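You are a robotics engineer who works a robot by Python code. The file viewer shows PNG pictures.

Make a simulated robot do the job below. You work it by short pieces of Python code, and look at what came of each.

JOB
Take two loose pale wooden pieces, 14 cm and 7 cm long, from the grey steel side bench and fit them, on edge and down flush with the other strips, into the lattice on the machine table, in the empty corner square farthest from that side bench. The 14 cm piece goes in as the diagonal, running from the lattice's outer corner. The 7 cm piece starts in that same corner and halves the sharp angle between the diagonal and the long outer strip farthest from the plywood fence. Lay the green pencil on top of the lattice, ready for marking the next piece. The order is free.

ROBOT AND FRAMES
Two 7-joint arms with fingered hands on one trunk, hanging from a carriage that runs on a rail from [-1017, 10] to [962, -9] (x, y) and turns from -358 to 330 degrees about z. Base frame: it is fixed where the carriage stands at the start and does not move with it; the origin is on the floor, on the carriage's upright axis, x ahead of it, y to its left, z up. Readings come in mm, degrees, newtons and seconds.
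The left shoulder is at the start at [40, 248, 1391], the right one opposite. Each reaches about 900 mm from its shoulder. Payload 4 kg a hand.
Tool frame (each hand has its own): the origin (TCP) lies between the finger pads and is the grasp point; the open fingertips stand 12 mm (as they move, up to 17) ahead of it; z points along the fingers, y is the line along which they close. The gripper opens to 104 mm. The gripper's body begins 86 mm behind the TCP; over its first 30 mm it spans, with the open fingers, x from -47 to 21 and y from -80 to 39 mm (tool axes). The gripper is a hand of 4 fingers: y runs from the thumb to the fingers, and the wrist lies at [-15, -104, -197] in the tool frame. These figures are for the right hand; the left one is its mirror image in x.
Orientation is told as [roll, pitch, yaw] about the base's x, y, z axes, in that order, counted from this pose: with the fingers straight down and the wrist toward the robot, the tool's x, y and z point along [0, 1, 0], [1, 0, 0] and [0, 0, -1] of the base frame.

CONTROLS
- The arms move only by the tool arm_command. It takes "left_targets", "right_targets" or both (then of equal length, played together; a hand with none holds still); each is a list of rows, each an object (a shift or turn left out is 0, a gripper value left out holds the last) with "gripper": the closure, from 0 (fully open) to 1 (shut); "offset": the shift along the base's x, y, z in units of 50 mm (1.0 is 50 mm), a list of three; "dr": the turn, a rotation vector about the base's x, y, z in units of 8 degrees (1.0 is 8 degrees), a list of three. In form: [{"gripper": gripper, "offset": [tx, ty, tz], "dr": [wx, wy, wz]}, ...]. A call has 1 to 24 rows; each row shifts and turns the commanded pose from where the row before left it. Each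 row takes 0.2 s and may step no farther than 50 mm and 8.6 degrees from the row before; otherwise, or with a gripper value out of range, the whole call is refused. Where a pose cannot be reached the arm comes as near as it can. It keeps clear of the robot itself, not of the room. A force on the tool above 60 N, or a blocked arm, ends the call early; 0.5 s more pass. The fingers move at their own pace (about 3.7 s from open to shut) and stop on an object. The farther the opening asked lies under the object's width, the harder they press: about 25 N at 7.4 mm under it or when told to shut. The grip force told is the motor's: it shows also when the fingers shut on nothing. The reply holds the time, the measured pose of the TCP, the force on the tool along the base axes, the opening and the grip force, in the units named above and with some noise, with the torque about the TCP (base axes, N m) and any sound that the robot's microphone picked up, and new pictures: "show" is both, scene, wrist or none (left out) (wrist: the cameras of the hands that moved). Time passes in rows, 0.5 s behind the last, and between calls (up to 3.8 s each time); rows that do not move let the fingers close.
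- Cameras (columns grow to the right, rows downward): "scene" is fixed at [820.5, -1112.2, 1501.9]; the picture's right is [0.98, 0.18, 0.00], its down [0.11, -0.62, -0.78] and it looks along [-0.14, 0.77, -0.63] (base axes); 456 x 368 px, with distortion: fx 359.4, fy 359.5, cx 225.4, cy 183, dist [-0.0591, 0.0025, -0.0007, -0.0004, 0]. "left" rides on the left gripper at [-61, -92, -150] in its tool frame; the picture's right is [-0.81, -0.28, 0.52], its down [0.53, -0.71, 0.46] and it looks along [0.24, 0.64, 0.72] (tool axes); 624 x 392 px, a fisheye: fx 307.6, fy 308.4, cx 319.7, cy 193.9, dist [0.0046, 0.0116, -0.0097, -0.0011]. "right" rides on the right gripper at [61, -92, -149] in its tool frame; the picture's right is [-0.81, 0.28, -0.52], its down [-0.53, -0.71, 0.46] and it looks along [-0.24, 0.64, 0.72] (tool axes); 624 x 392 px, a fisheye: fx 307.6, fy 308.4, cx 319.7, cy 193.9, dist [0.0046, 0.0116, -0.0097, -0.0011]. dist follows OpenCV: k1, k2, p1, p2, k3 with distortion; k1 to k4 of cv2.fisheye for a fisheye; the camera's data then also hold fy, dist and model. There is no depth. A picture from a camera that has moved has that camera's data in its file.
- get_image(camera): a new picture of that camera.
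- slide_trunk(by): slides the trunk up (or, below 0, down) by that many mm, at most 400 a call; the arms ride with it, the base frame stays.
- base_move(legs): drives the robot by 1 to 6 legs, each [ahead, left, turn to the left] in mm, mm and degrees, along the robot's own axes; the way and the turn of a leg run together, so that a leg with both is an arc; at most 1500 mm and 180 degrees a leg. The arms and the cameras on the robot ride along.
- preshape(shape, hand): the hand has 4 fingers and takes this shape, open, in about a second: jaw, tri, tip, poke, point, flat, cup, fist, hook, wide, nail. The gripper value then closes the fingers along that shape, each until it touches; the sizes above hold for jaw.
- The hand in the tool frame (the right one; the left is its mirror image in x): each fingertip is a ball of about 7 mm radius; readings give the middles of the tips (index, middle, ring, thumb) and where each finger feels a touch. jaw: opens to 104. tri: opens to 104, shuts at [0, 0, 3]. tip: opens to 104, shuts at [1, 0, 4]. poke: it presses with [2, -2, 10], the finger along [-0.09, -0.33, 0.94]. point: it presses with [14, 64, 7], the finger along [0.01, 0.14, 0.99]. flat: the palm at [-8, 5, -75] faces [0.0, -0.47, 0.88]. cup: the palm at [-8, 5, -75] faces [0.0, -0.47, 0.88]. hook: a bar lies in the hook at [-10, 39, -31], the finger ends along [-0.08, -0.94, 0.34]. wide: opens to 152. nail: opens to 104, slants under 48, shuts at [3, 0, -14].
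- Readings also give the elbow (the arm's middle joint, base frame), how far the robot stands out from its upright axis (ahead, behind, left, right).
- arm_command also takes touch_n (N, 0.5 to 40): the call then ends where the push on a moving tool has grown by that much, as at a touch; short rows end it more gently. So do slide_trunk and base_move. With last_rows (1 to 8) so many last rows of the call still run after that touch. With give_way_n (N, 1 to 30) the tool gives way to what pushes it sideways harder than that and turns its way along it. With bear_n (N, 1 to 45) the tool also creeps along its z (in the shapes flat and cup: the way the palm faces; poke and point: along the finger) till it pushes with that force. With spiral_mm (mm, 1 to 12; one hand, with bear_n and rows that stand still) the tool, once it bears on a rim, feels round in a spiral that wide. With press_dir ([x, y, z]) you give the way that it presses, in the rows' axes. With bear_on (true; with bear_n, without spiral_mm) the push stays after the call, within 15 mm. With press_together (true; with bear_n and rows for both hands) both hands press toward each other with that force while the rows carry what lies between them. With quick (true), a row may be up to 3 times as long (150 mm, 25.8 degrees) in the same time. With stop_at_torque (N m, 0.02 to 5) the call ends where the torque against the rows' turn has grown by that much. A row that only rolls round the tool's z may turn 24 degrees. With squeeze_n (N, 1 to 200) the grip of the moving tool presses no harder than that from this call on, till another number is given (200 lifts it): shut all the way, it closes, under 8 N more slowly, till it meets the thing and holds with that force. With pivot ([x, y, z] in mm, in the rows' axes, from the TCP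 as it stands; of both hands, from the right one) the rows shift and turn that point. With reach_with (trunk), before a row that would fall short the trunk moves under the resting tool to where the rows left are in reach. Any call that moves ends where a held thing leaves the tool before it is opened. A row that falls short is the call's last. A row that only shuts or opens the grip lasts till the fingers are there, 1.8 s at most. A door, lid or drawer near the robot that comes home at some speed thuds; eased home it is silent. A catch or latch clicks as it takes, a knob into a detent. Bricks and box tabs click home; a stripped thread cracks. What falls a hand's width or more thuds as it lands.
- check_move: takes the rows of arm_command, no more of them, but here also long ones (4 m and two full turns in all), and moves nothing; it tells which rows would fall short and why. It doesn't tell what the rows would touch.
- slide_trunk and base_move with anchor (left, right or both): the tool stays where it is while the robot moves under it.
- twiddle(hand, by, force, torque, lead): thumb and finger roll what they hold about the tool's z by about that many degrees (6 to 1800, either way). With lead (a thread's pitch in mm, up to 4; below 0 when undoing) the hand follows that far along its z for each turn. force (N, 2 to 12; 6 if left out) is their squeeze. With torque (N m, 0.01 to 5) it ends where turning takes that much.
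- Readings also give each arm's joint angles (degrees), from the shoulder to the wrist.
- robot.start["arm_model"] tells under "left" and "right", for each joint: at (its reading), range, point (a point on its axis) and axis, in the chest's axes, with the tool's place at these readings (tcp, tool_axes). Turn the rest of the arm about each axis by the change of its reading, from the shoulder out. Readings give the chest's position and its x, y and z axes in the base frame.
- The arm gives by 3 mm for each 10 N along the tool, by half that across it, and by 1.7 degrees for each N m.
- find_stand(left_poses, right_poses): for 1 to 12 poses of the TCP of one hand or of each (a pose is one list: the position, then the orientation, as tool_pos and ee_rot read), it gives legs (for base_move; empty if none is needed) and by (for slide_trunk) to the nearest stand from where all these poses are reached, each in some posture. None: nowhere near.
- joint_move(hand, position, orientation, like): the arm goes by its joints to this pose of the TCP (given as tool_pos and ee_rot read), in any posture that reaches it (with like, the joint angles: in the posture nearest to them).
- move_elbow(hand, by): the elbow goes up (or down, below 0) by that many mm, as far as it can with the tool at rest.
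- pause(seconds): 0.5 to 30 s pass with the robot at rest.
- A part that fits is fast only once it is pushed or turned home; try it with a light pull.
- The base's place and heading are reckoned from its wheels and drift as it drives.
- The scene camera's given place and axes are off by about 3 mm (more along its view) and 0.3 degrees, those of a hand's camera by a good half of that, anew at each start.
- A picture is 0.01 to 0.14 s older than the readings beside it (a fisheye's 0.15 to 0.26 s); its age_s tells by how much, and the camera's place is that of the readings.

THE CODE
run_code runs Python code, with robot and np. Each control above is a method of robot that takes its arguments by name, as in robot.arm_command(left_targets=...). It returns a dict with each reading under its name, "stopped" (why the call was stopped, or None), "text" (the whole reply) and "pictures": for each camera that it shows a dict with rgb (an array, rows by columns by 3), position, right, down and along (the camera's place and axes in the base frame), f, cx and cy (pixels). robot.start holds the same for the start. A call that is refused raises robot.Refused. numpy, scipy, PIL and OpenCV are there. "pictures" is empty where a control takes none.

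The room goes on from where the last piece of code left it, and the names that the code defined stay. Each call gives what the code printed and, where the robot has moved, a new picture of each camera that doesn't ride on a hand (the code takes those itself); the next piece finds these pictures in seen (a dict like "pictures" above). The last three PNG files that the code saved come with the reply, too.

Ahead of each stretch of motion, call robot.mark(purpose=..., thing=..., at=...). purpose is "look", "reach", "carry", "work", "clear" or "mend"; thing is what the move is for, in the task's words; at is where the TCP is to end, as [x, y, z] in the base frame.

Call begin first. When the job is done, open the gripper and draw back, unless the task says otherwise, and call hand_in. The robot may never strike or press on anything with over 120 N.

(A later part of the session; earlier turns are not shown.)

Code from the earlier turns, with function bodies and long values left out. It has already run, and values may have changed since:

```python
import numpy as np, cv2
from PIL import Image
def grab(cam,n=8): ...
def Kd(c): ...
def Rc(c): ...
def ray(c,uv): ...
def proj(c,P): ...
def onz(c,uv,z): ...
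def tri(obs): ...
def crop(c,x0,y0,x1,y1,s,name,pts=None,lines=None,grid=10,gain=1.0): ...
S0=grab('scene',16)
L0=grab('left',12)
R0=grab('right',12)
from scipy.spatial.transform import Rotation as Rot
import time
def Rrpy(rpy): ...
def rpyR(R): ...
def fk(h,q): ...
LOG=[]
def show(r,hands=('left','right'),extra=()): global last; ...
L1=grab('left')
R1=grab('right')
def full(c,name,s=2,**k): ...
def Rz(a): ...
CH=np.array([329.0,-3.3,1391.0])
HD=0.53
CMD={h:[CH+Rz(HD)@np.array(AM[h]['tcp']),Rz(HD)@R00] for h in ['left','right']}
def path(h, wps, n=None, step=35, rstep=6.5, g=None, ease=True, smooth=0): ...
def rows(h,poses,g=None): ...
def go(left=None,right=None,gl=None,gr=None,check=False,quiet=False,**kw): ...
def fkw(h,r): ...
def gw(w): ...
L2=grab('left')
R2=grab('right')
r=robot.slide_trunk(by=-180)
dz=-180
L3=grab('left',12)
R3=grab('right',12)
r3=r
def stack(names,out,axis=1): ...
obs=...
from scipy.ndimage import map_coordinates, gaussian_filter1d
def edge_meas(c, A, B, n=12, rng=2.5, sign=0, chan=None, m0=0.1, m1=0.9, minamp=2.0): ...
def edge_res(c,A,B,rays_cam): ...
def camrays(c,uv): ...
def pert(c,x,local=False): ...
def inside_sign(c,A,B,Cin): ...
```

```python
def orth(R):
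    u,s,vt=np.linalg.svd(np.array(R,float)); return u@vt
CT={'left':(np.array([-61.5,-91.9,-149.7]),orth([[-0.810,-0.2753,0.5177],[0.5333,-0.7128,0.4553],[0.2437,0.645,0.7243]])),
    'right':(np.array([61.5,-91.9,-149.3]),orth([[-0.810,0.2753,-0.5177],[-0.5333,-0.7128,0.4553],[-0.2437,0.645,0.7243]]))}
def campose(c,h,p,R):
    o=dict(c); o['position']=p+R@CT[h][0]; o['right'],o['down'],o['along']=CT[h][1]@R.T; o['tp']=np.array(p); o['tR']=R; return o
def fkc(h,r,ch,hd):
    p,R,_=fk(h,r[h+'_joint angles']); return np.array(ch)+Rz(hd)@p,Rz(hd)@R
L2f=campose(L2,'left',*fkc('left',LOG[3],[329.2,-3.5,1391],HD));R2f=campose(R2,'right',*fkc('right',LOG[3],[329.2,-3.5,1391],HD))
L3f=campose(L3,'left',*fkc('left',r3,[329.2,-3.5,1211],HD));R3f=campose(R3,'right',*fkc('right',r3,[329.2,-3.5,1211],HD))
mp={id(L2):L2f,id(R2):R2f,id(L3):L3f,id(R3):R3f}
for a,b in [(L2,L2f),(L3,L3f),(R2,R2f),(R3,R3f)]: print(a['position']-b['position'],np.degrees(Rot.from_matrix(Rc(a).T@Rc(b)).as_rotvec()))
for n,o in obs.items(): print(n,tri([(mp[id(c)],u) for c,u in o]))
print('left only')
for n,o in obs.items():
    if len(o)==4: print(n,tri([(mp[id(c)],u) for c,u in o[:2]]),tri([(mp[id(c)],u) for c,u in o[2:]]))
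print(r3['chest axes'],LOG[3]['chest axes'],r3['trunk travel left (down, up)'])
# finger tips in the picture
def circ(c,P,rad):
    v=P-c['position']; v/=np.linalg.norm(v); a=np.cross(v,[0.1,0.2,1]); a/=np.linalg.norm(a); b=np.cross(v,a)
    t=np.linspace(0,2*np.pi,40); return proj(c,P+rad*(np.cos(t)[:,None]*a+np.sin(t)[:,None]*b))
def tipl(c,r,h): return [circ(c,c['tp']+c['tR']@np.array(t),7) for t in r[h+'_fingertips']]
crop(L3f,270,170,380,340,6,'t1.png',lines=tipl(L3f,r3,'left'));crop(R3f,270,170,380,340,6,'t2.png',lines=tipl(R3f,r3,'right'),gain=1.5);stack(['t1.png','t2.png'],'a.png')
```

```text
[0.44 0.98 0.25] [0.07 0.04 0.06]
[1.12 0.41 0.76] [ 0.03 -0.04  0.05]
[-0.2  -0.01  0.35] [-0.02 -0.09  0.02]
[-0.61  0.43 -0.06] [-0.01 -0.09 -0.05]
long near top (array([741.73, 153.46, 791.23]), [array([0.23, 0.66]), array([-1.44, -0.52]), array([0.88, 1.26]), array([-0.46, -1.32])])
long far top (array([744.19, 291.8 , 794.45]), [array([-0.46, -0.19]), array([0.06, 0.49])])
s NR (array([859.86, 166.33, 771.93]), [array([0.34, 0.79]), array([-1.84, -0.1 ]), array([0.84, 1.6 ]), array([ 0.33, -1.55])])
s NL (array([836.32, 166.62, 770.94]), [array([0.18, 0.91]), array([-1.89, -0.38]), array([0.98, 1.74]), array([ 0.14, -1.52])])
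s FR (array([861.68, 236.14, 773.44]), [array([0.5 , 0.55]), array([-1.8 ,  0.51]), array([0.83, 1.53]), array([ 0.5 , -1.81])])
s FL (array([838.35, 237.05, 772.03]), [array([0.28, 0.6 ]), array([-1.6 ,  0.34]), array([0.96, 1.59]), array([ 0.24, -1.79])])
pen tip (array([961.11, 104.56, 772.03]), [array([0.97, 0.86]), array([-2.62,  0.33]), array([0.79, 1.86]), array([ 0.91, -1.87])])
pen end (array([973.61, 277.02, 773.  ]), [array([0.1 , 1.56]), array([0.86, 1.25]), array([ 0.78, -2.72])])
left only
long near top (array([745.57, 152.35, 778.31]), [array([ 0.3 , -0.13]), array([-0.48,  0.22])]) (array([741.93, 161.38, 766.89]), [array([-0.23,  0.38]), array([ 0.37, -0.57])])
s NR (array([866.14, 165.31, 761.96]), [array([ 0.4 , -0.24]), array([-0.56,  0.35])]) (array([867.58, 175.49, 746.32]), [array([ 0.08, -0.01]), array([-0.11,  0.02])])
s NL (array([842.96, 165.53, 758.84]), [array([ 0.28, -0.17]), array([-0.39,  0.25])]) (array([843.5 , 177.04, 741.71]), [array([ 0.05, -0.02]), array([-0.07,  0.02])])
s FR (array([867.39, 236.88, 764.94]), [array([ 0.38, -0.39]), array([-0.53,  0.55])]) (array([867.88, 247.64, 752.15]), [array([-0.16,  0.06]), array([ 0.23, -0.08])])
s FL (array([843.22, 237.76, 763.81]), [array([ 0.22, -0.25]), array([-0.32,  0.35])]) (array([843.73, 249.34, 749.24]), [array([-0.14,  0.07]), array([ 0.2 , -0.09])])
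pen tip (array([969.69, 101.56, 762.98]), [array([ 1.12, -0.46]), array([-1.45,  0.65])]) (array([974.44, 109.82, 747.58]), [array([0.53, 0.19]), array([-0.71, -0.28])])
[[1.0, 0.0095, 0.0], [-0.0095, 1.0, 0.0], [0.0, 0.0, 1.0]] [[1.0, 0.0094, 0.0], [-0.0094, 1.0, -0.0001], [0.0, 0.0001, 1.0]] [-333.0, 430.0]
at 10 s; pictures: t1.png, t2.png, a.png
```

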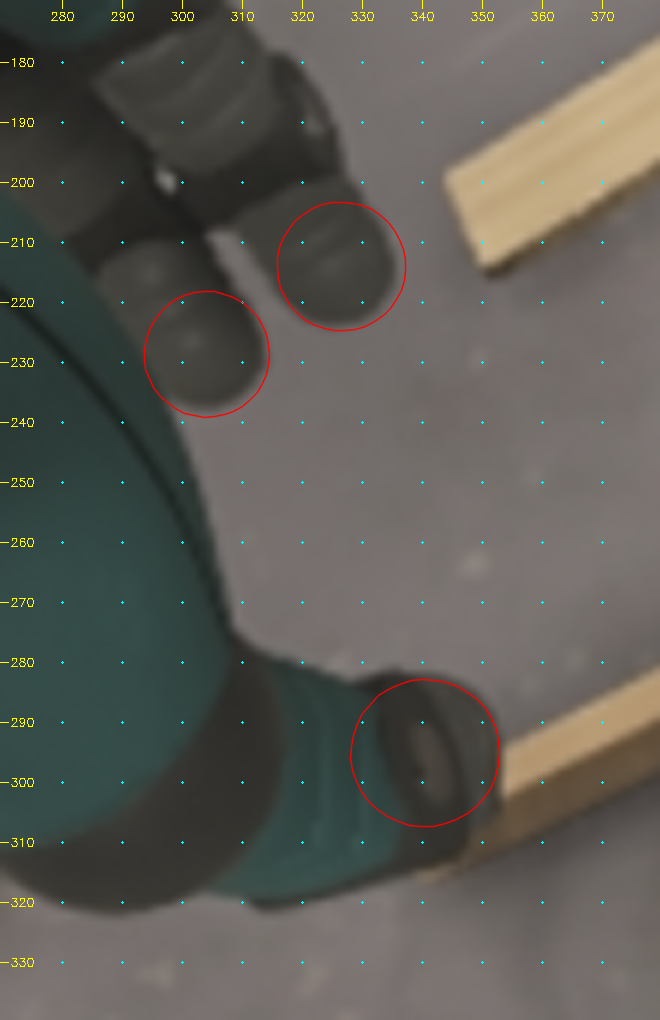

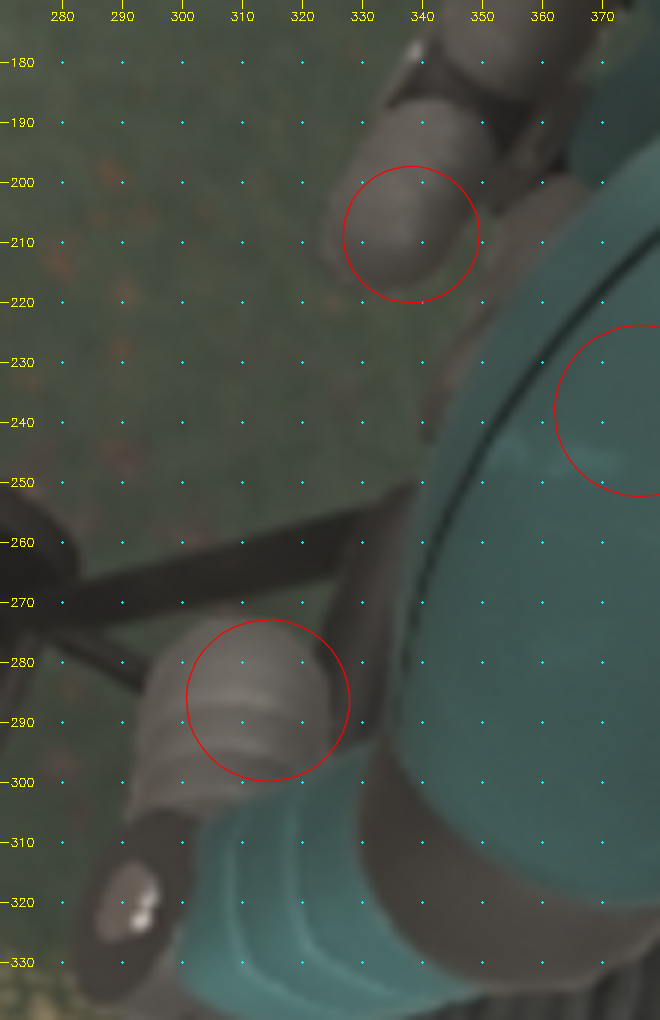

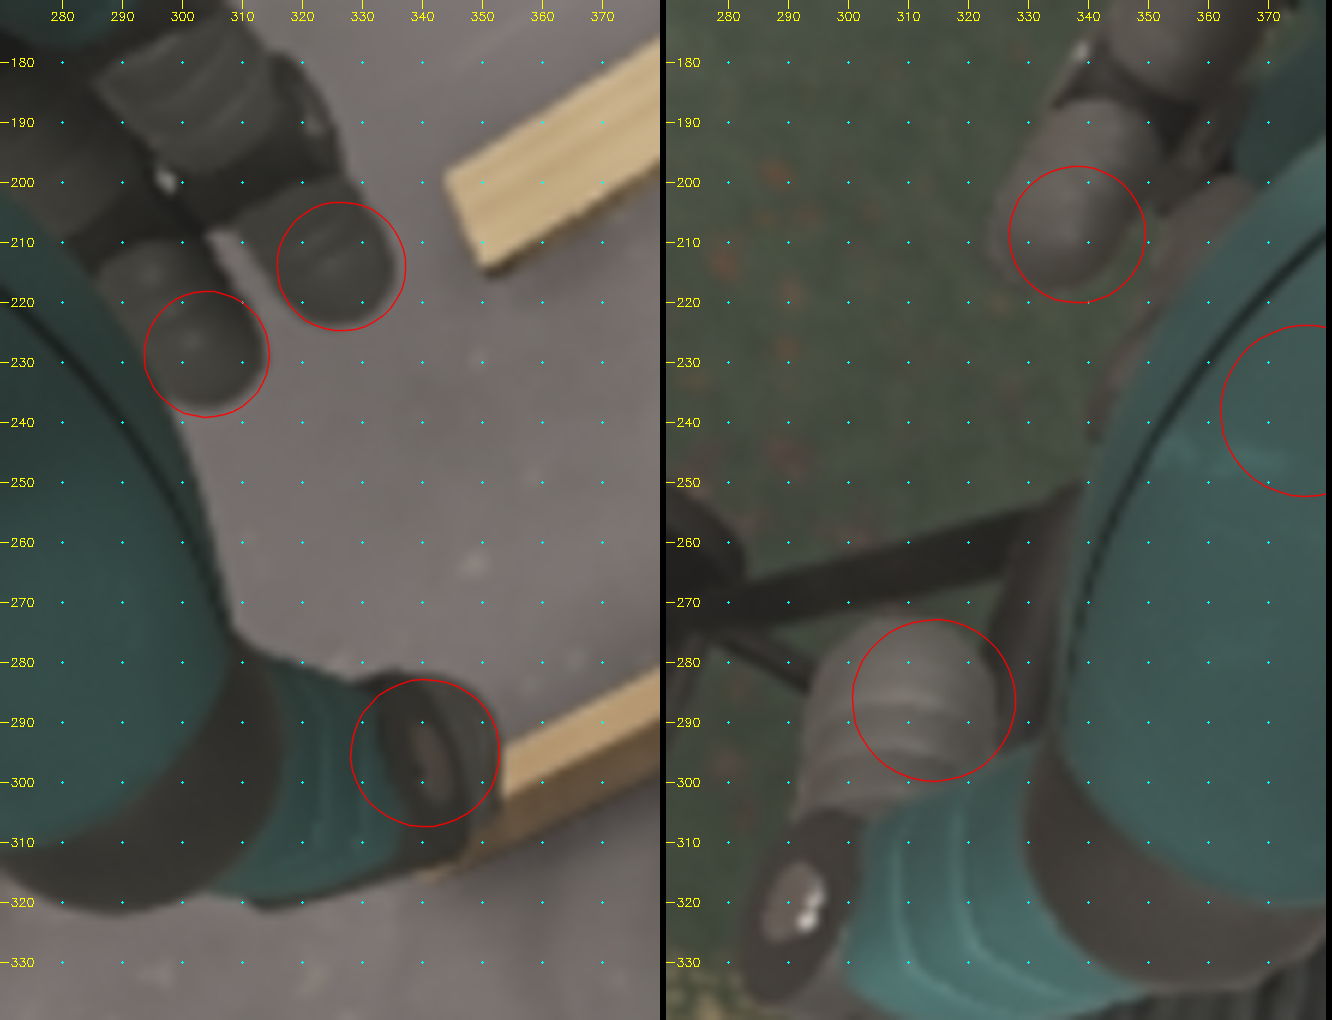

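```python
def ortho(c,x0,x1,y0,y1,z,res,mask=None):
    xs=np.arange(x0,x1,res); ys=np.arange(y1,y0,-res); X,Y=np.meshgrid(xs,ys); P=np.c_[X.ravel(),Y.ravel(),np.full(X.size,z)]
    uv=proj(c,P); ang=((P-c['position'])@Rc(c)[2])/np.linalg.norm(P-c['position'],axis=1)
    uv[ang<(0.42 if c['model']=='fisheye' else 0.7)]=-100
    mx=uv[:,0].reshape(X.shape).astype(np.float32); my=uv[:,1].reshape(X.shape).astype(np.float32)
    im=cv2.remap(c['rgb'].astype(np.float32),mx,my,cv2.INTER_CUBIC)
    m=cv2.remap(np.ones(c['rgb'].shape[:2],np.float32) if mask is None else mask.astype(np.float32),mx,my,cv2.INTER_LINEAR)>0.999
    return im,m,xs,ys
def handmask(h):
    m=np.ones((392,624),np.uint8)
    poly=np.array([(0,140),(80,155),(215,108),(260,115),(310,150),(345,205),(345,260),(365,280),(380,340),(375,372),(310,360),(265,330),(215,280),(195,320),(155,350),(145,392),(0,392)])
    if h=='right': poly=np.c_[637-poly[:,0],poly[:,1]]
    cv2.fillPoly(m,[poly.astype(np.int32)],0)
    yy,xx=np.mgrid[:392,:624]; m[np.hypot(xx-319.7,yy-193.9)>338]=0
    m[:2]=0;m[-2:]=0;m[:,:2]=0;m[:,-2:]=0
    return m
MASK={'left':handmask('left'),'right':handmask('right'),'scene':np.ones((368,456),np.uint8)}
ST={0:(np.array([0,0.]),0.0),1:(np.array([329.2,-3.5]),0.54)}
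V={}
def addview(n,c,h,r=None,st=1,z=1211):
    if h=='scene': V[n]=dict(c=c,h=h); return
    q=r[h+'_joint angles']; p,R=fkc(h,r,[*ST[st][0],z],ST[st][1])
    V[n]=dict(c=campose(c,h,p,R),h=h,q=np.array(q,float),st=st,z=z,raw=c)
addview('S0',S0,'scene')
addview('L0',L0,'left',robot.start,0,1391);addview('R0',R0,'right',robot.start,0,1391)
addview('L1',L1,'left',LOG[0],1,1391);addview('R1',R1,'right',LOG[0],1,1391)
addview('L2',L2,'left',LOG[3],1,1391);addview('R2',R2,'right',LOG[3],1,1391)
addview('L3',L3,'left',r3,1,1211);addview('R3',R3,'right',r3,1,1211)
def sheet(names,box,z,res,out,cols=3,cams=None):
    ims=[]
    for n in names:
        im,m,_,_=ortho(V[n]['c'] if cams is None else cams[n],*box,z,res,MASK[V[n]['h']]); im=np.clip(im*(0.4+0.6*m[...,None])*1.2,0,255).astype(np.uint8).copy(); cv2.putText(im,n,(5,20),0,0.7,(255,255,0),2); ims.append(im)
    while len(ims)%cols: ims.append(ims[0]*0)
    Image.fromarray(np.vstack([np.hstack(ims[i:i+cols]) for i in range(0,len(ims),cols)])).save(out)
sheet(list(V),(600,1350,30,600),766,1.6,'a.png')
sheet(list(V),(0,2300,-1000,800),0,5,'b.png')
```

```text
at 10 s; pictures: a.png, b.png
```

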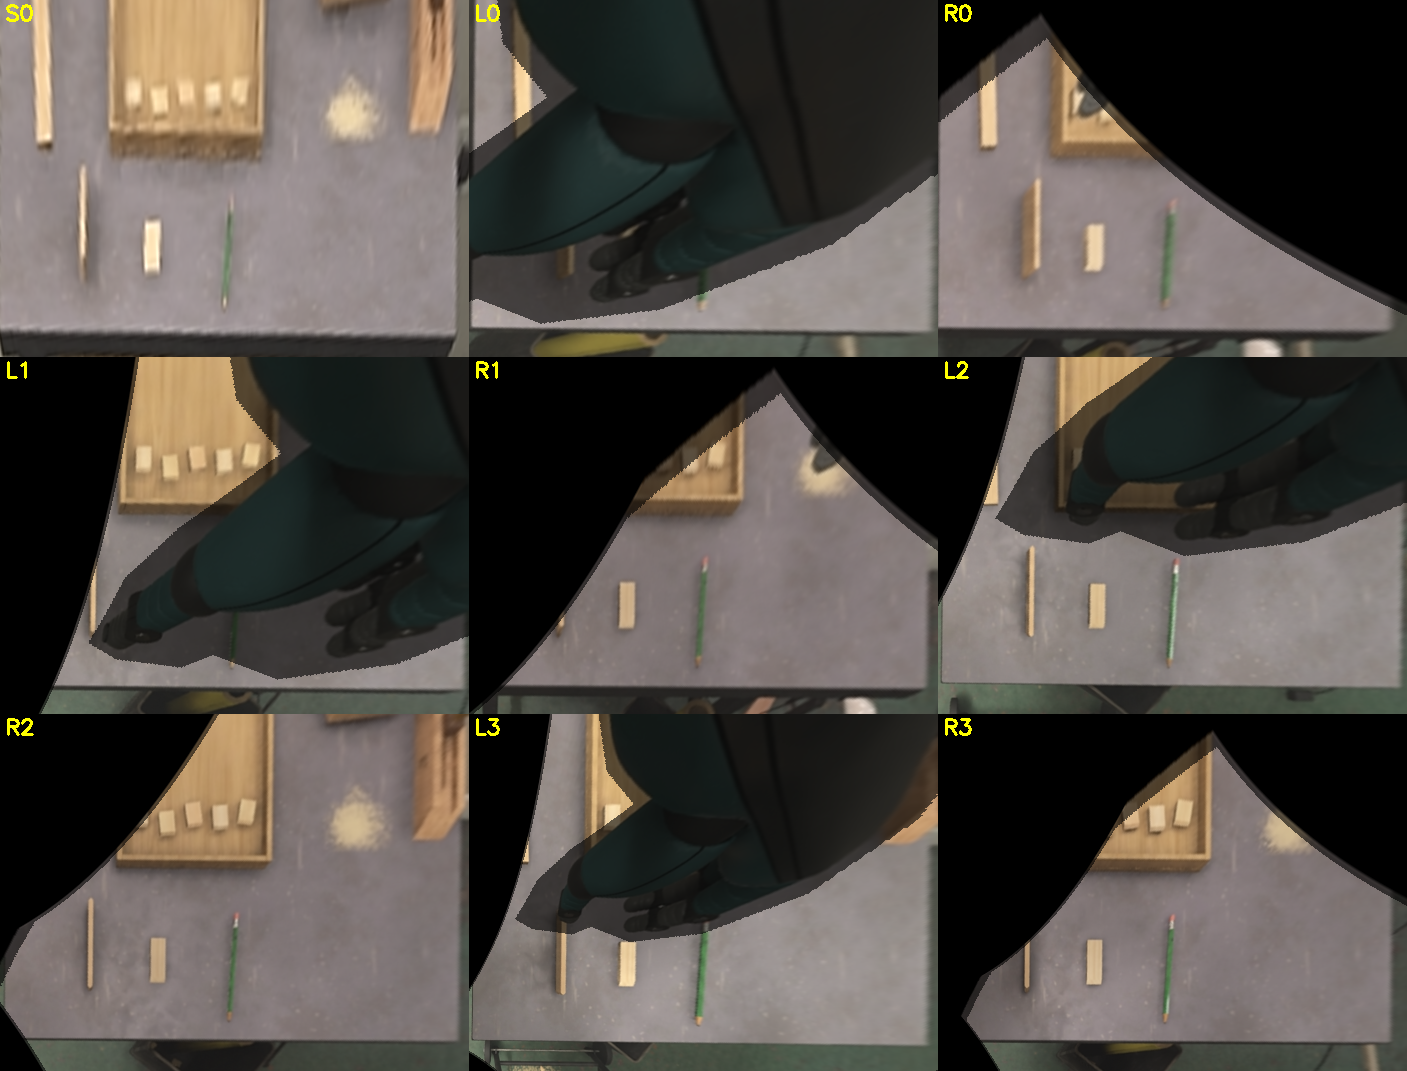

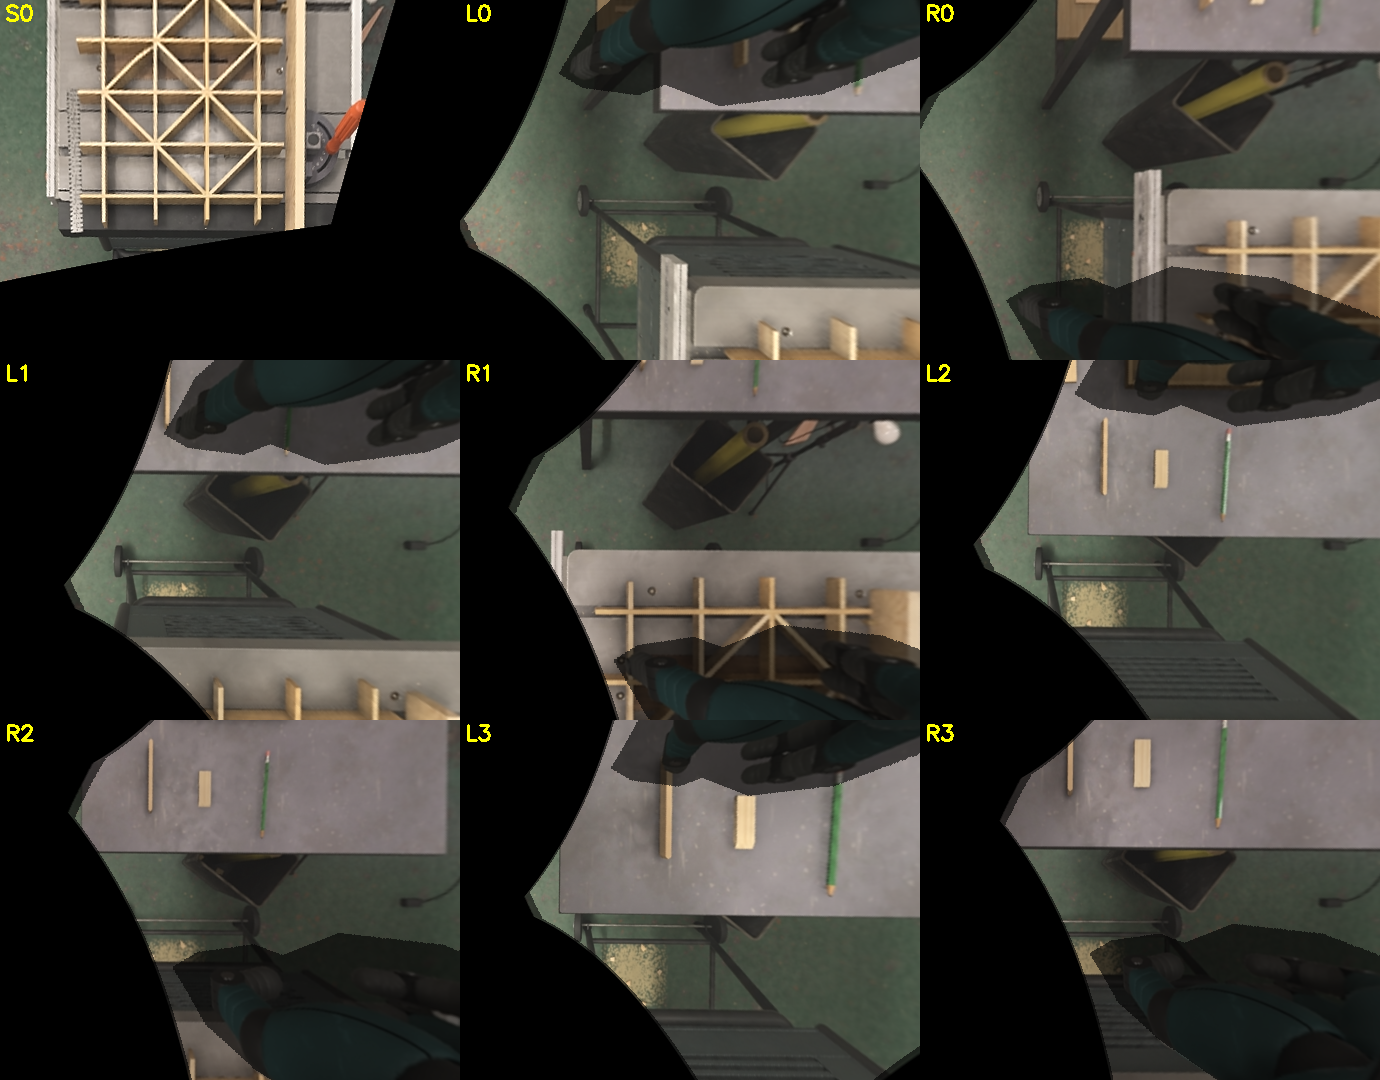

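```python
def plane_matches(names,box,z,res,half,srch,stepp,excl=(),cams=None,thr=0.72,only=None,sig=(1.2,5)):
    O={}
    for n in names:
        c=V[n]['c'] if cams is None else cams[n]
        im,m,xs,ys=ortho(c,*box,z,res,MASK[V[n]['h']]); g=np.log(im[...,0].clip(5)); 
        g=cv2.GaussianBlur(g,(0,0),sig[0])-cv2.GaussianBlur(g,(0,0),sig[1]); 
        for (a,b,c_,d) in excl: m[np.ix_((ys>c_)&(ys<d),(xs>a)&(xs<b))]=False
        O[n]=(g.astype(np.float32),m,c)
    out=[]; H,W=g.shape; b=half+srch
    for y in range(b,H-b,stepp):
        for x in range(b,W-b,stepp):
            ok=[n for n in names if O[n][1][y-half-3:y+half+4,x-half-3:x+half+4].all()]
            for i,a in enumerate(ok):
                T=O[a][0][y-half:y+half+1,x-half:x+half+1]
                gy,gx=np.gradient(T); ev=np.linalg.eigvalsh([[np.sum(gx*gx),np.sum(gx*gy)],[np.sum(gx*gy),np.sum(gy*gy)]])
                if ev[0]<0.25*ev[1]: continue
                for k in ok[i+1:]:
                    if only and a not in only and k not in only: continue
                    s=cv2.matchTemplate(O[k][0][y-b:y+b+1,x-b:x+b+1],T,cv2.TM_CCOEFF_NORMED); iy,ix=np.unravel_index(s.argmax(),s.shape)
                    if s[iy,ix]<thr or min(iy,ix)==0 or max(iy,ix)==2*srch: continue
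                    dx=ix-srch+0.5*(s[iy,ix-1]-s[iy,ix+1])/(s[iy,ix-1]-2*s[iy,ix]+s[iy,ix+1]); dy=iy-srch+0.5*(s[iy-1,ix]-s[iy+1,ix])/(s[iy-1,ix]-2*s[iy,ix]+s[iy+1,ix])
                    out.append((a,proj(O[a][2],[xs[x],ys[y],z]),k,proj(O[k][2],[xs[x]+dx*res,ys[y]-dy*res,z]),s[iy,ix]))
    return out
from collections import Counter
EX=[(715,775,130,320),(825,875,155,250),(945,990,95,295),(765,1045,335,700),(640,710,345,700),(0,632,0,700),(1300,1400,0,700),(0,1400,0,85),(1245,1400,370,700)]
MB=plane_matches(list(V),(580,1360,30,520),766,1.0,20,12,24,EX)
MF=plane_matches(list(V),(-200,2400,-1000,800),0,4.0,14,7,18,thr=0.75)
print(len(MB),Counter((m[0],m[2]) for m in MB)); print(len(MF),Counter((m[0],m[2]) for m in MF))
```

```text
973 Counter({('R2', 'R3'): 114, ('R1', 'R2'): 99, ('R1', 'R3'): 89, ('L2', 'L3'): 80, ('L3', 'R3'): 59, ('L2', 'R2'): 58, ('L2', 'R3'): 51, ('S0', 'R1'): 43, ('R2', 'L3'): 42, ('S0', 'R2'): 36, ('R1', 'L2'): 35, ('R0', 'R1'): 28, ('R1', 'L3'): 27, ('S0', 'R3'): 26, ('R0', 'L2'): 21, ('R0', 'R2'): 20, ('L0', 'L3'): 20, ('S0', 'R0'): 19, ('L0', 'L2'): 17, ('S0', 'L3'): 16, ('S0', 'L2'): 14, ('R0', 'R3'): 13, ('L0', 'R1'): 12, ('R0', 'L3'): 10, ('L0', 'R2'): 7, ('L0', 'R3'): 7, ('L0', 'R0'): 5, ('S0', 'L0'): 4, ('L1', 'R2'): 1})
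857 Counter({('L0', 'R0'): 98, ('L2', 'L3'): 79, ('L0', 'L1'): 76, ('R0', 'R1'): 68, ('L0', 'R1'): 48, ('L1', 'L2'): 48, ('L1', 'R2'): 46, ('L1', 'R1'): 42, ('R0', 'L1'): 39, ('R2', 'R3'): 36, ('L1', 'R3'): 35, ('L1', 'L3'): 31, ('L0', 'R2'): 30, ('L0', 'L2'): 30, ('L0', 'R3'): 28, ('R0', 'R3'): 23, ('R1', 'R3'): 22, ('R0', 'R2'): 18, ('R1', 'R2'): 17, ('L0', 'L3'): 16, ('L2', 'R2'): 8, ('R0', 'L2'): 6, ('L2', 'R3'): 5, ('S0', 'R0'): 3, ('S0', 'L0'): 3, ('R1', 'L2'): 1, ('R0', 'L3'): 1})
at 10 s; pictures: none, as the robot has not moved
```

```python
sheet(['S0','L0','R0','L1','R1','R2'],(620,1100,-800,-220),886,1.05,'a.png')
```

```text
at 10 s; pictures: a.png
```

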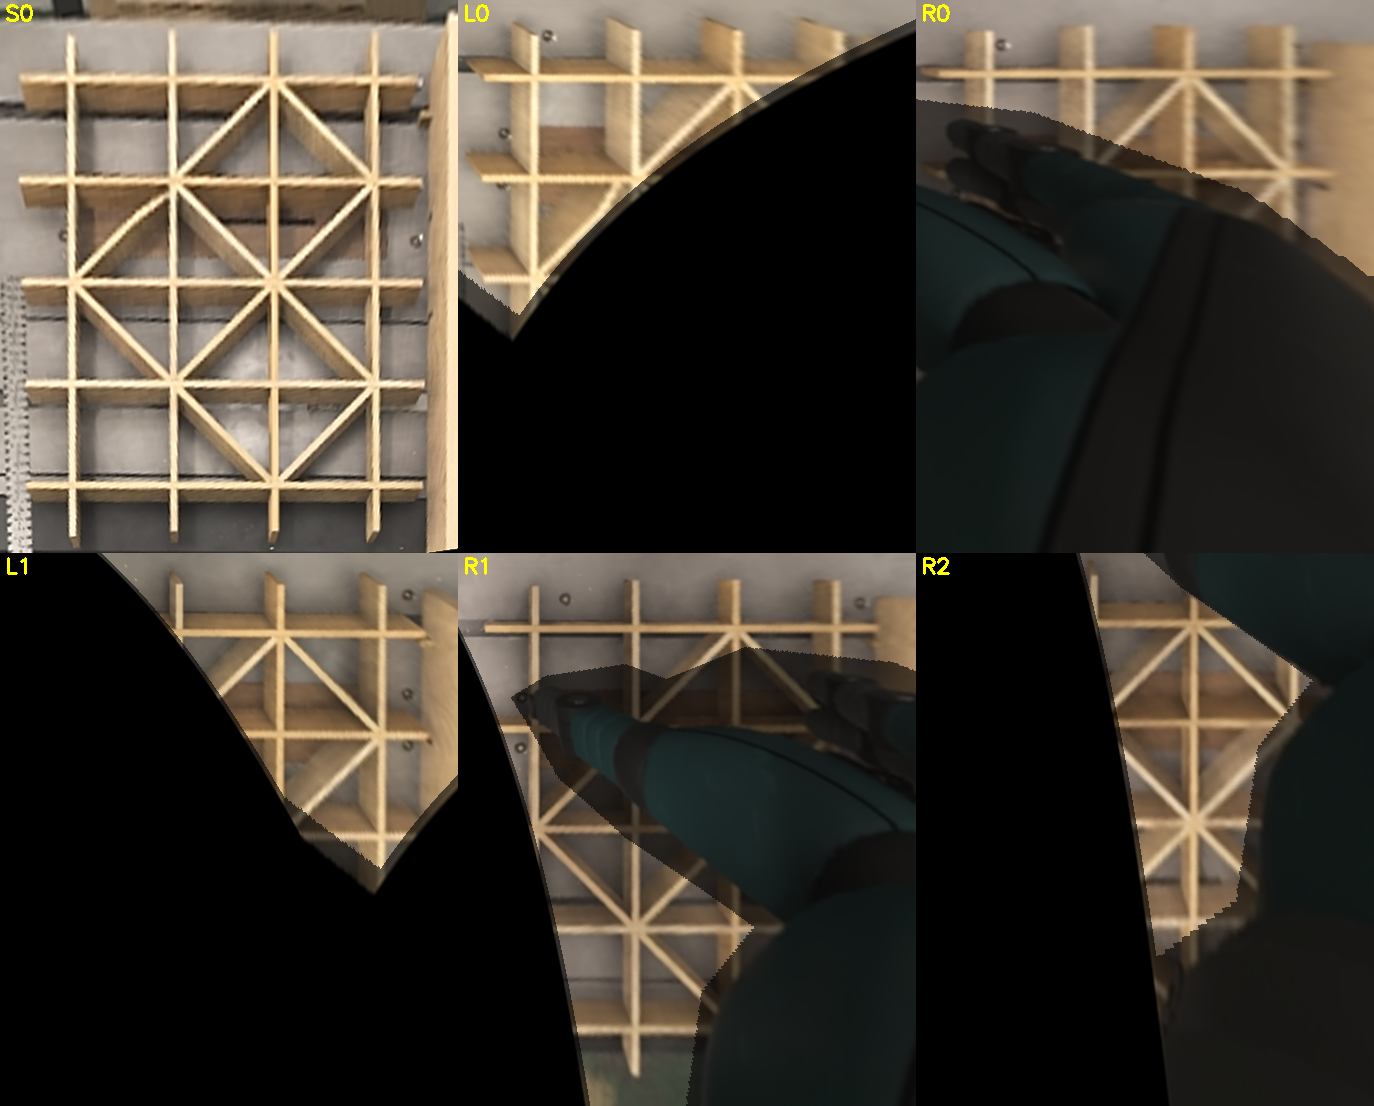

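```python
# parameter blocks: name -> (value, prior mean, prior sigma)
PB={}
def blk(n,v,s):
    if n not in PB: PB[n]=[np.array(v,float),np.array(v,float),np.array(s,float)*np.ones(len(v))]
def setup():
    blk('m_scene',[0]*6,[3,3,6,.3,.3,.3])
    for h in ['left','right']:
        blk('m_'+h,[0]*6,[1.7,1.7,3,.2,.2,.2]); blk('q_'+h,[0]*7,0.08)
    for h in ['left','right','scene']: blk('k_'+h,[0]*3,[0.4,0.7,0.7])
    for s in ST:
        if s!=1: blk('st%d'%s,[0]*3,[5,5,0.5])
    for n in V:
        if V[n]['h']!='scene': blk('v_'+n,[0]*6,[.3,.3,.3,.04,.04,.04])
    blk('zb',[766],30); blk('lat',[700,-725,886,0,106,6],[30,30,30,3,3,2])
def cam_of(n,X):
    v=V[n]; h=v['h']; c=v['c']
    if h!='scene':
        p,R,_=fk(h,v['q']+X['q_'+h]); s=X.get('st%d'%v['st'],np.zeros(3)); b,hd=ST[v['st']]; Z=Rz(hd+s[2])
        p=np.r_[b+s[:2],v['z']]+Z@p; R=Z@R; d=X.get('v_'+n,np.zeros(6)); p=p+d[:3]; R=Rot.from_rotvec(np.radians(d[3:])).as_matrix()@R
        c=campose(c,h,p,R)
    return calcam(c,h,X)
def calcam(c,h,X):
    c=pert(c,X['m_'+h],True); k=X['k_'+h]; c['f']*=1+k[0]/100; c['fy']*=1+k[0]/100; c['cx']+=k[1]; c['cy']+=k[2]; return c
def curX(): return {k:v[0] for k,v in PB.items()}
def group(M):
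    G={}
    for a,ua,b,ub,s in M: G.setdefault((a,b),[]).append(np.r_[ua,ub])
    return {k:np.array(v) for k,v in G.items()}
def latP(X,P):
    l=X['lat']; return np.array(P,float)@Rz(l[3]).T+l[:3]
LATM=[]; TIPM=[]; EXTRA=[]
def terms():
    T=[]
    def deps(n):
        v=V[n]; h=v['h']; return {'m_'+h,'k_'+h}|(set() if h=='scene' else {'q_'+h,'st%d'%v['st'],'v_'+n})
    for G,zk,sg in ((GB,'zb',0.35),(GF,None,0.4)):
        for (a,b),u in G.items():
            def f(X,C,a=a,b=b,u=u,zk=zk,sg=sg):
                z=X[zk][0] if zk else 0.; Pa=np.atleast_2d(onz(C(a),u[:,:2],z)); Pb=np.atleast_2d(onz(C(b),u[:,2:],z))
                r1=np.atleast_2d(proj(C(b),Pa))-u[:,2:]; r2=np.atleast_2d(proj(C(a),Pb))-u[:,:2]
                far=np.linalg.norm(Pa-C(b)['position'],axis=1).mean()>np.linalg.norm(Pa-C(a)['position'],axis=1).mean()
                return ((r1 if far else r2)/sg).ravel()
            T.append((('pl',zk,a,b),deps(a)|deps(b)|{zk},f))
    for n,ax,idx,uv in LATM:
        def f(X,C,n=n,ax=ax,idx=idx,uv=uv):
            p=X['lat'][4]; c=C(n); A=np.zeros((len(ax),3)); A[np.arange(len(ax)),ax]=idx*p; B=A.copy(); B[np.arange(len(ax)),1-ax]=100
            nn=np.cross(latP(X,A)-c['position'],latP(X,B)-c['position']); nn/=np.linalg.norm(nn,axis=1)[:,None]
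            return (np.atleast_2d(ray(c,uv))*nn).sum(1)*c['f']/0.35
        T.append((('lat',n),deps(n)|{'lat'},f))
    for n,t,uv in TIPM:
        def f(X,C,n=n,t=t,uv=uv):
            c=C(n); return (proj(c,c['tp']+c['tR']@np.array(t))-uv)/0.6
        T.append((('tip',n),deps(n),f))
    for nm,ns,ks,f in EXTRA: T.append((nm,set(ks).union(*[deps(n) for n in ns]),f))
    return T
def solve(it=8,verbose=True):
    global COV,IDX
    setup(); T=terms(); keys=list(PB); IDX={}; o=0
    for k in keys: IDX[k]=slice(o,o+len(PB[k][0])); o+=len(PB[k][0])
    def mkC(X):
        ca={}
        def C(n):
            if n not in ca: ca[n]=cam_of(n,X)
            return ca[n]
        return C
    for i in range(it):
        X=curX(); C=mkC(X); r0=[np.atleast_1d(t[2](X,C)) for t in T]; off=np.r_[0,np.cumsum([len(r) for r in r0])]; J=np.zeros((off[-1],o))
        for k in keys:
            for j in range(len(X[k])):
                X2=dict(X); X2[k]=X[k].copy(); e=min(PB[k][2][j],1)*0.02; X2[k][j]+=e; C2=mkC(X2)
                for ti,t in enumerate(T):
                    if k in t[1]: J[off[ti]:off[ti+1],IDX[k].start+j]=(t[2](X2,C2)-r0[ti])/e
        r=np.concatenate(r0); x=np.concatenate([PB[k][0]-PB[k][1] for k in keys]); sg=np.concatenate([PB[k][2] for k in keys]); d=np.zeros(o)
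        for _ in range(8):
            rr=r+J@d; sc=max(1.0,1.5*np.median(np.abs(rr))); w=1/(1+(rr/sc)**2)**(1 if _<4 else 2)
            H=J.T@(J*w[:,None])+np.diag(1/sg**2); d=-np.linalg.solve(H,J.T@(w*r)+x/sg**2)
        for k in keys: PB[k][0]=PB[k][0]+d[IDX[k]]
        if verbose: print(i,np.median(np.abs(r)),np.median(np.abs(r+J@d)))
    COV=np.linalg.inv(H); sd=np.sqrt(np.diag(COV))
    if verbose:
        for k in keys: print(k,PB[k][0],'+-',sd[IDX[k]] if k[0]!='v' else '')
    return {t[0]:r for t,r in zip(T,r0)}
GB=group(MB);GF=group(MF)
t0=time.time(); res=solve(3); print(time.time()-t0)
```

```text
0 2.0738694167884733 0.19563755880584444
1 0.19865042294689772 0.19529425306007114
2 0.19529923669525473 0.19529182389576555
m_scene [ 2.07 -0.72 -2.12 -0.16  0.26 -0.2 ] +- [2.16 1.91 3.99 0.11 0.1  0.06]
m_left [-1.15  1.34 -0.67 -0.18  0.01 -0.24] +- [1.19 1.22 1.53 0.12 0.12 0.11]
q_left [-0.01  0.    0.04 -0.01 -0.   -0.03  0.04] +- [0.07 0.06 0.05 0.06 0.07 0.08 0.08]
m_right [ 2.39 -0.14 -2.55  0.06  0.13 -0.18] +- [1.2  1.19 1.57 0.11 0.11 0.1 ]
q_right [ 0.04  0.05 -0.04  0.02  0.02  0.   -0.03] +- [0.07 0.06 0.04 0.05 0.06 0.07 0.07]
k_left [-0.07  0.01 -0.47] +- [0.08 0.49 0.45]
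k_right [-0.19 -0.13  0.06] +- [0.09 0.44 0.46]
k_scene [0.05 0.06 0.03] +- [0.25 0.6  0.65]
st0 [-0.87 -2.32 -0.01] +- [0.52 0.63 0.04]
v_L0 [ 0.05 -0.13  0.2  -0.04 -0.03  0.01] +- 
v_R0 [-0.05  0.13  0.09 -0.   -0.03  0.  ] +- 
v_L1 [-0.02  0.17 -0.09  0.06  0.04  0.02] +- 
v_R1 [-0.19 -0.02 -0.11  0.03  0.02 -0.  ] +- 
v_L2 [-0.07 -0.39 -0.34 -0.05  0.03 -0.05] +- 
v_R2 [-0.4  -0.5  -0.2  -0.05  0.05  0.05] +- 
v_L3 [ 0.01  0.41  0.24  0.02 -0.04  0.04] +- 
v_R3 [ 0.64  0.34  0.29  0.02 -0.04 -0.04] +- 
zb [760.64] +- [0.99]
lat [ 700. -725.  886.    0.  106.    6.] +- [30. 30. 30.  3.  3.  2.]
1.0838770866394043
at 10 s; pictures: none, as the robot has not moved
```

```python
for h in ['left','right','scene']: PB['k_'+h][2][:]=[0.1,0.3,0.3]
def lat_meas(n,rngmm=7,cells=None,X=None,c=None,mask=None):
    X=X or curX(); c=c or cam_of(n,X); p=X['lat'][4]; M=MASK[V[n]['h']] if mask is None else mask; im=c['rgb']@np.array([.6,.5,-.1]); out=[]
    s=np.arange(-rngmm-6,rngmm+6.01,0.1)
    for ax,N,Ns in ((0,4,4),(1,5,3)):
        for i in range(N):
            for j in range(Ns):
                if cells is not None and not cells(ax,i,j): continue
                for a in (0.36,0.5,0.64):
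                    pr=0; ok=True
                    for da in (-6,-4,-2,0,2,4,6):
                        P=np.zeros((len(s),3)); P[:,ax]=i*p+s; P[:,1-ax]=(j+a)*p+da; Pw=latP(X,P)
                        if ((Pw[0]-c['position'])@Rc(c)[2])<=0: ok=False;break
                        uv=proj(c,Pw)
                        if not (map_coordinates(M.astype(float),[uv[:,1],uv[:,0]],order=0)>0).all(): ok=False;break
                        pr=pr+map_coordinates(im,[uv[:,1],uv[:,0]],order=1)/7
                    if not ok: continue
                    pxmm=np.linalg.norm(uv[-1]-uv[0])/(s[-1]-s[0])
                    g=gaussian_filter1d(pr,3/pxmm,order=1)*10/pxmm
                    sc=np.minimum(g[:-66],-g[66:])+0.3*(g[:-66]-g[66:]); k=sc.argmax()+33
                    if abs(s[k])>rngmm: continue
                    i1=k-55+g[k-55:k-10].argmax(); i2=k+10+g[k+10:k+55].argmin()
                    if min(g[i1],-g[i2])<5: continue
                    e=[]
                    for ii,gg in ((i1,g),(i2,-g)):
                        w=np.clip(gg-0.6*gg[ii],0,None)*(np.abs(s-s[ii])<1.5/pxmm); e.append(w@s/w.sum())
                    if not 4.5<e[1]-e[0]<9: continue
                    P=np.zeros(3); P[ax]=i*p+np.mean(e); P[1-ax]=(j+a)*p; u=proj(c,latP(X,P)); col=c['rgb'][int(round(u[1])),int(round(u[0]))]
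                    if col[0]<1.15*col[2]: continue
                    out.append((ax,i,*u,np.mean(e),e[1]-e[0]))
    o=np.array(out).reshape(-1,6); print(n,len(o),'off',np.median(np.abs(o[:,4])) if len(o) else None,'width',np.median(o[:,5]) if len(o) else None)
    return (n,o[:,0].astype(int),o[:,1],o[:,2:4])
X=curX(); C={n:cam_of(n,X) for n in V}
P00=tri([(C['S0'],(232.4,170.6)),(C['L0'],(509.3,49.5)),(C['R0'],(301.3,153))]); print(P00)
Pc=onz(C['S0'],[(197.3,299.7),(251.5,308.3),(257.6,263.9),(208.8,257.6)],P00[0][2]); print(Pc)
PB['lat'][0][:3]=Pc[0]; PB['lat'][0][4]=np.linalg.norm(P00[0]-Pc[0])/4; PB['lat'][0][3]=np.degrees(np.arctan2(-(P00[0]-Pc[0])[0],(P00[0]-Pc[0])[1]))
LATM=[lat_meas(n) for n in ['S0','L0','R0','L1','R1','R2']]
TIPM=[('L3',r3['left_fingertips'][0],np.array([325.3,213.2])),('L3',r3['left_fingertips'][1],np.array([303.3,227.5]))]
res=solve(3)
X=curX(); C={n:cam_of(n,X) for n in V}
mp={id(L2):C['L2'],id(R2):C['R2'],id(L3):C['L3'],id(R3):C['R3']}
PT={}
for n,o in obs.items(): t=tri([(mp[id(c)],u) for c,u in o]); PT[n]=t[0]; print(n,t)
print(C['L3']['tp'],rpyR(C['L3']['tR']),C['R3']['tp'],rpyR(C['R3']['tR']))
```

```text
(array([ 701.38, -303.5 ,  884.53]), [array([ 0.07, -0.07]), array([-0.1 , -0.15]), array([-0.09,  0.29])])
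[[ 701.44 -729.67  884.53]
 [ 808.34 -729.4   884.53]
 [ 808.08 -620.91  884.53]
 [ 701.48 -622.96  884.53]]
S0 90 off 0.6661347014137873 width 7.442321877711661
L0 18 off 0.7902713292540016 width 7.650835691083247
R0 11 off 1.5896715527722884 width 8.347068318599234
L1 18 off 0.981802347309752 width 7.3652302417212185
R1 26 off 0.9729329617624065 width 7.765306533124573
R2 19 off 0.6907330994357135 width 7.739268779434859
0 0.20476513080151193 0.18785370153995637
1 0.18781973144758268 0.18778424395510443
2 0.1877843405632567 0.18778434688088907
m_scene [ 2.28 -0.18 -2.42 -0.17  0.26 -0.2 ] +- [1.6  1.12 2.18 0.06 0.07 0.05]
m_left [ 0.33 -0.23 -0.81 -0.2   0.03 -0.2 ] +- [0.44 0.43 1.38 0.11 0.1  0.1 ]
q_left [-0.01  0.01  0.06 -0.03 -0.02 -0.05  0.04] +- [0.07 0.06 0.05 0.06 0.07 0.07 0.07]
m_right [ 3.71  0.59 -1.25  0.11  0.1  -0.13] +- [0.93 0.84 1.25 0.1  0.1  0.09]
q_right [ 0.05  0.05 -0.03  0.04  0.03  0.01 -0.02] +- [0.07 0.05 0.04 0.05 0.06 0.07 0.07]
k_left [ 0.01  0.05 -0.14] +- [0.05 0.26 0.26]
k_right [-0.1  -0.08 -0.21] +- [0.06 0.25 0.25]
k_scene [ 0.06 -0.03  0.03] +- [0.09 0.28 0.29]
st0 [-0.74 -2.41  0.  ] +- [0.45 0.58 0.04]
v_L0 [ 0.02 -0.1   0.28 -0.05 -0.03  0.01] +- 
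v_R0 [-0.03  0.09  0.17 -0.   -0.04  0.  ] +- 
v_L1 [-0.06  0.14 -0.08  0.07  0.05  0.02] +- 
v_R1 [-0.19  0.06 -0.22  0.04  0.02 -0.  ] +- 
v_L2 [-0.06 -0.45 -0.42 -0.05  0.03 -0.05] +- 
v_R2 [-0.46 -0.62 -0.28 -0.05  0.05  0.05] +- 
v_L3 [ 0.06  0.51  0.24  0.02 -0.04  0.03] +- 
v_R3 [ 0.69  0.37  0.39  0.02 -0.04 -0.04] +- 
zb [760.53] +- [0.86]
lat [ 702.32 -730.28  884.71    0.14  106.7     6.  ] +- [1.28 1.23 0.91 0.07 0.13 2.  ]
long near top (array([742.1 , 152.56, 784.65]), [array([0.11, 0.17]), array([0.73, 0.02]), array([-0.11, -0.35]), array([ 0.  , -0.36])])
long far top (array([743.52, 293.8 , 783.18]), [array([0.03, 0.01]), array([-0.  , -0.04])])
s NR (array([862.75, 166.23, 764.88]), [array([-0.05, -0.12]), array([0.14, 0.11]), array([0.01, 0.01]), array([-0.1 , -0.05])])
s NL (array([838.71, 166.42, 763.83]), [array([-0.18,  0.09]), array([ 0.12, -0.1 ]), array([0.13, 0.14]), array([-0.11, -0.1 ])])
s FR (array([863.65, 237.14, 767.58]), [array([ 0.02, -0.32]), array([0.12, 0.34]), array([-0.1 ,  0.04]), array([-0.02, -0.12])])
s FL (array([839.85, 237.93, 766.22]), [array([-0.18, -0.21]), array([0.37, 0.19]), array([0.01, 0.08]), array([-0.15, -0.17])])
pen tip (array([967.13, 103.58, 764.18]), [array([ 0.55, -0.37]), array([-0.8 ,  0.52]), array([0.17, 0.31]), array([-0.18, -0.33])])
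pen end (array([976.79, 278.1 , 767.54]), [array([-0.06,  0.29]), array([0.28, 0.32]), array([ 0.03, -0.53])])
[736.36 230.05 895.63] [-0.03 -0.04  0.14] [831.12 -20.65 944.32] [-0.    0.01  0.12]
at 10 s; pictures: none, as the robot has not moved
```

```python
robot.mark(purpose='reach',thing='14 cm wooden piece',at=[743,223,778])
Rg=Rrpy([0,0,-0.6])
pl=path('left',[([742.8,223,830],Rg),([742.8,223,777],Rg)],n=7)
r=go(pl,gl=gw(20))
def snap(name,h,r,n=10,st=None):
    c=grab(h,n); addview(name,c,h,r,CUR if st is None else st,CH[2]); setup(); return cam_of(name,curX())
CUR=1
c=snap('L4','left',r); print(c['tp'],rpyR(c['tR']))
def piece_pts(L,t,H,b0,b1):
    # local: x along length from 0..L, y thickness, z height 0..H
    o=np.array([(0,0),(b0,t/2),(L-b1,t/2),(L,0),(L-b1,-t/2),(b0,-t/2)])
    return np.r_[np.c_[o,np.zeros(6)],np.c_[o,np.full(6,H)]]
def seg(c,A,B,n=8): return proj(c,np.array(A)+(np.array(B)-A)*np.linspace(0,1,n)[:,None])
def wire(c,P,col=(255,0,0)):
    L=[]
    for i in range(6):
        j=(i+1)%6; L+=[(seg(c,P[i],P[j]),col),(seg(c,P[6+i],P[6+j]),col),(seg(c,P[i],P[6+i]),col)]
    return L
PL=piece_pts(140,7,24,3.5,3.5); Pw=(PL-[70,0,0])@Rz(89.5).T+[742.7,223,760.6]
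crop(c,240,130,480,330,5,'a.png',lines=wire(c,Pw)+tipl(c,r,'left'),grid=20)
full(c,'b.png')
```

```text
t 11.3 stopped: None
left pos [743.8, 223.0, 777.8] rot [0.1, 0.1, -0.4] F [-0.2, 0.1, 0.0] T [-0.04, -0.03, 0.01] w 18.2 g 0.1
   tips [[-7.8, 17.7, 3.9], [8.9, 15.9, 4.5], [24.9, -6.4, -54.3], [0.7, -18.5, 2.9]] q [-13.6, 29.1, -15.4, 126.4, 6.3, -70.1, 29.4] elb [327.8, 396.1, 921.3]
left joints allow a turn about the tool's z of [230.0, -90.0]
base [329.3, -2.8, 0.5] chest [330.6, -3.7, 1212.0]
left cmd [742.8 223.  777. ] [ 0.   0.  -0.6] fk [742.76 223.03 777.29] [-0.11  0.11 -0.42]
[742.94 223.63 777.13] [-0.06  0.15 -0.31]
at 11 s; pictures: scene, a.png, b.png
```

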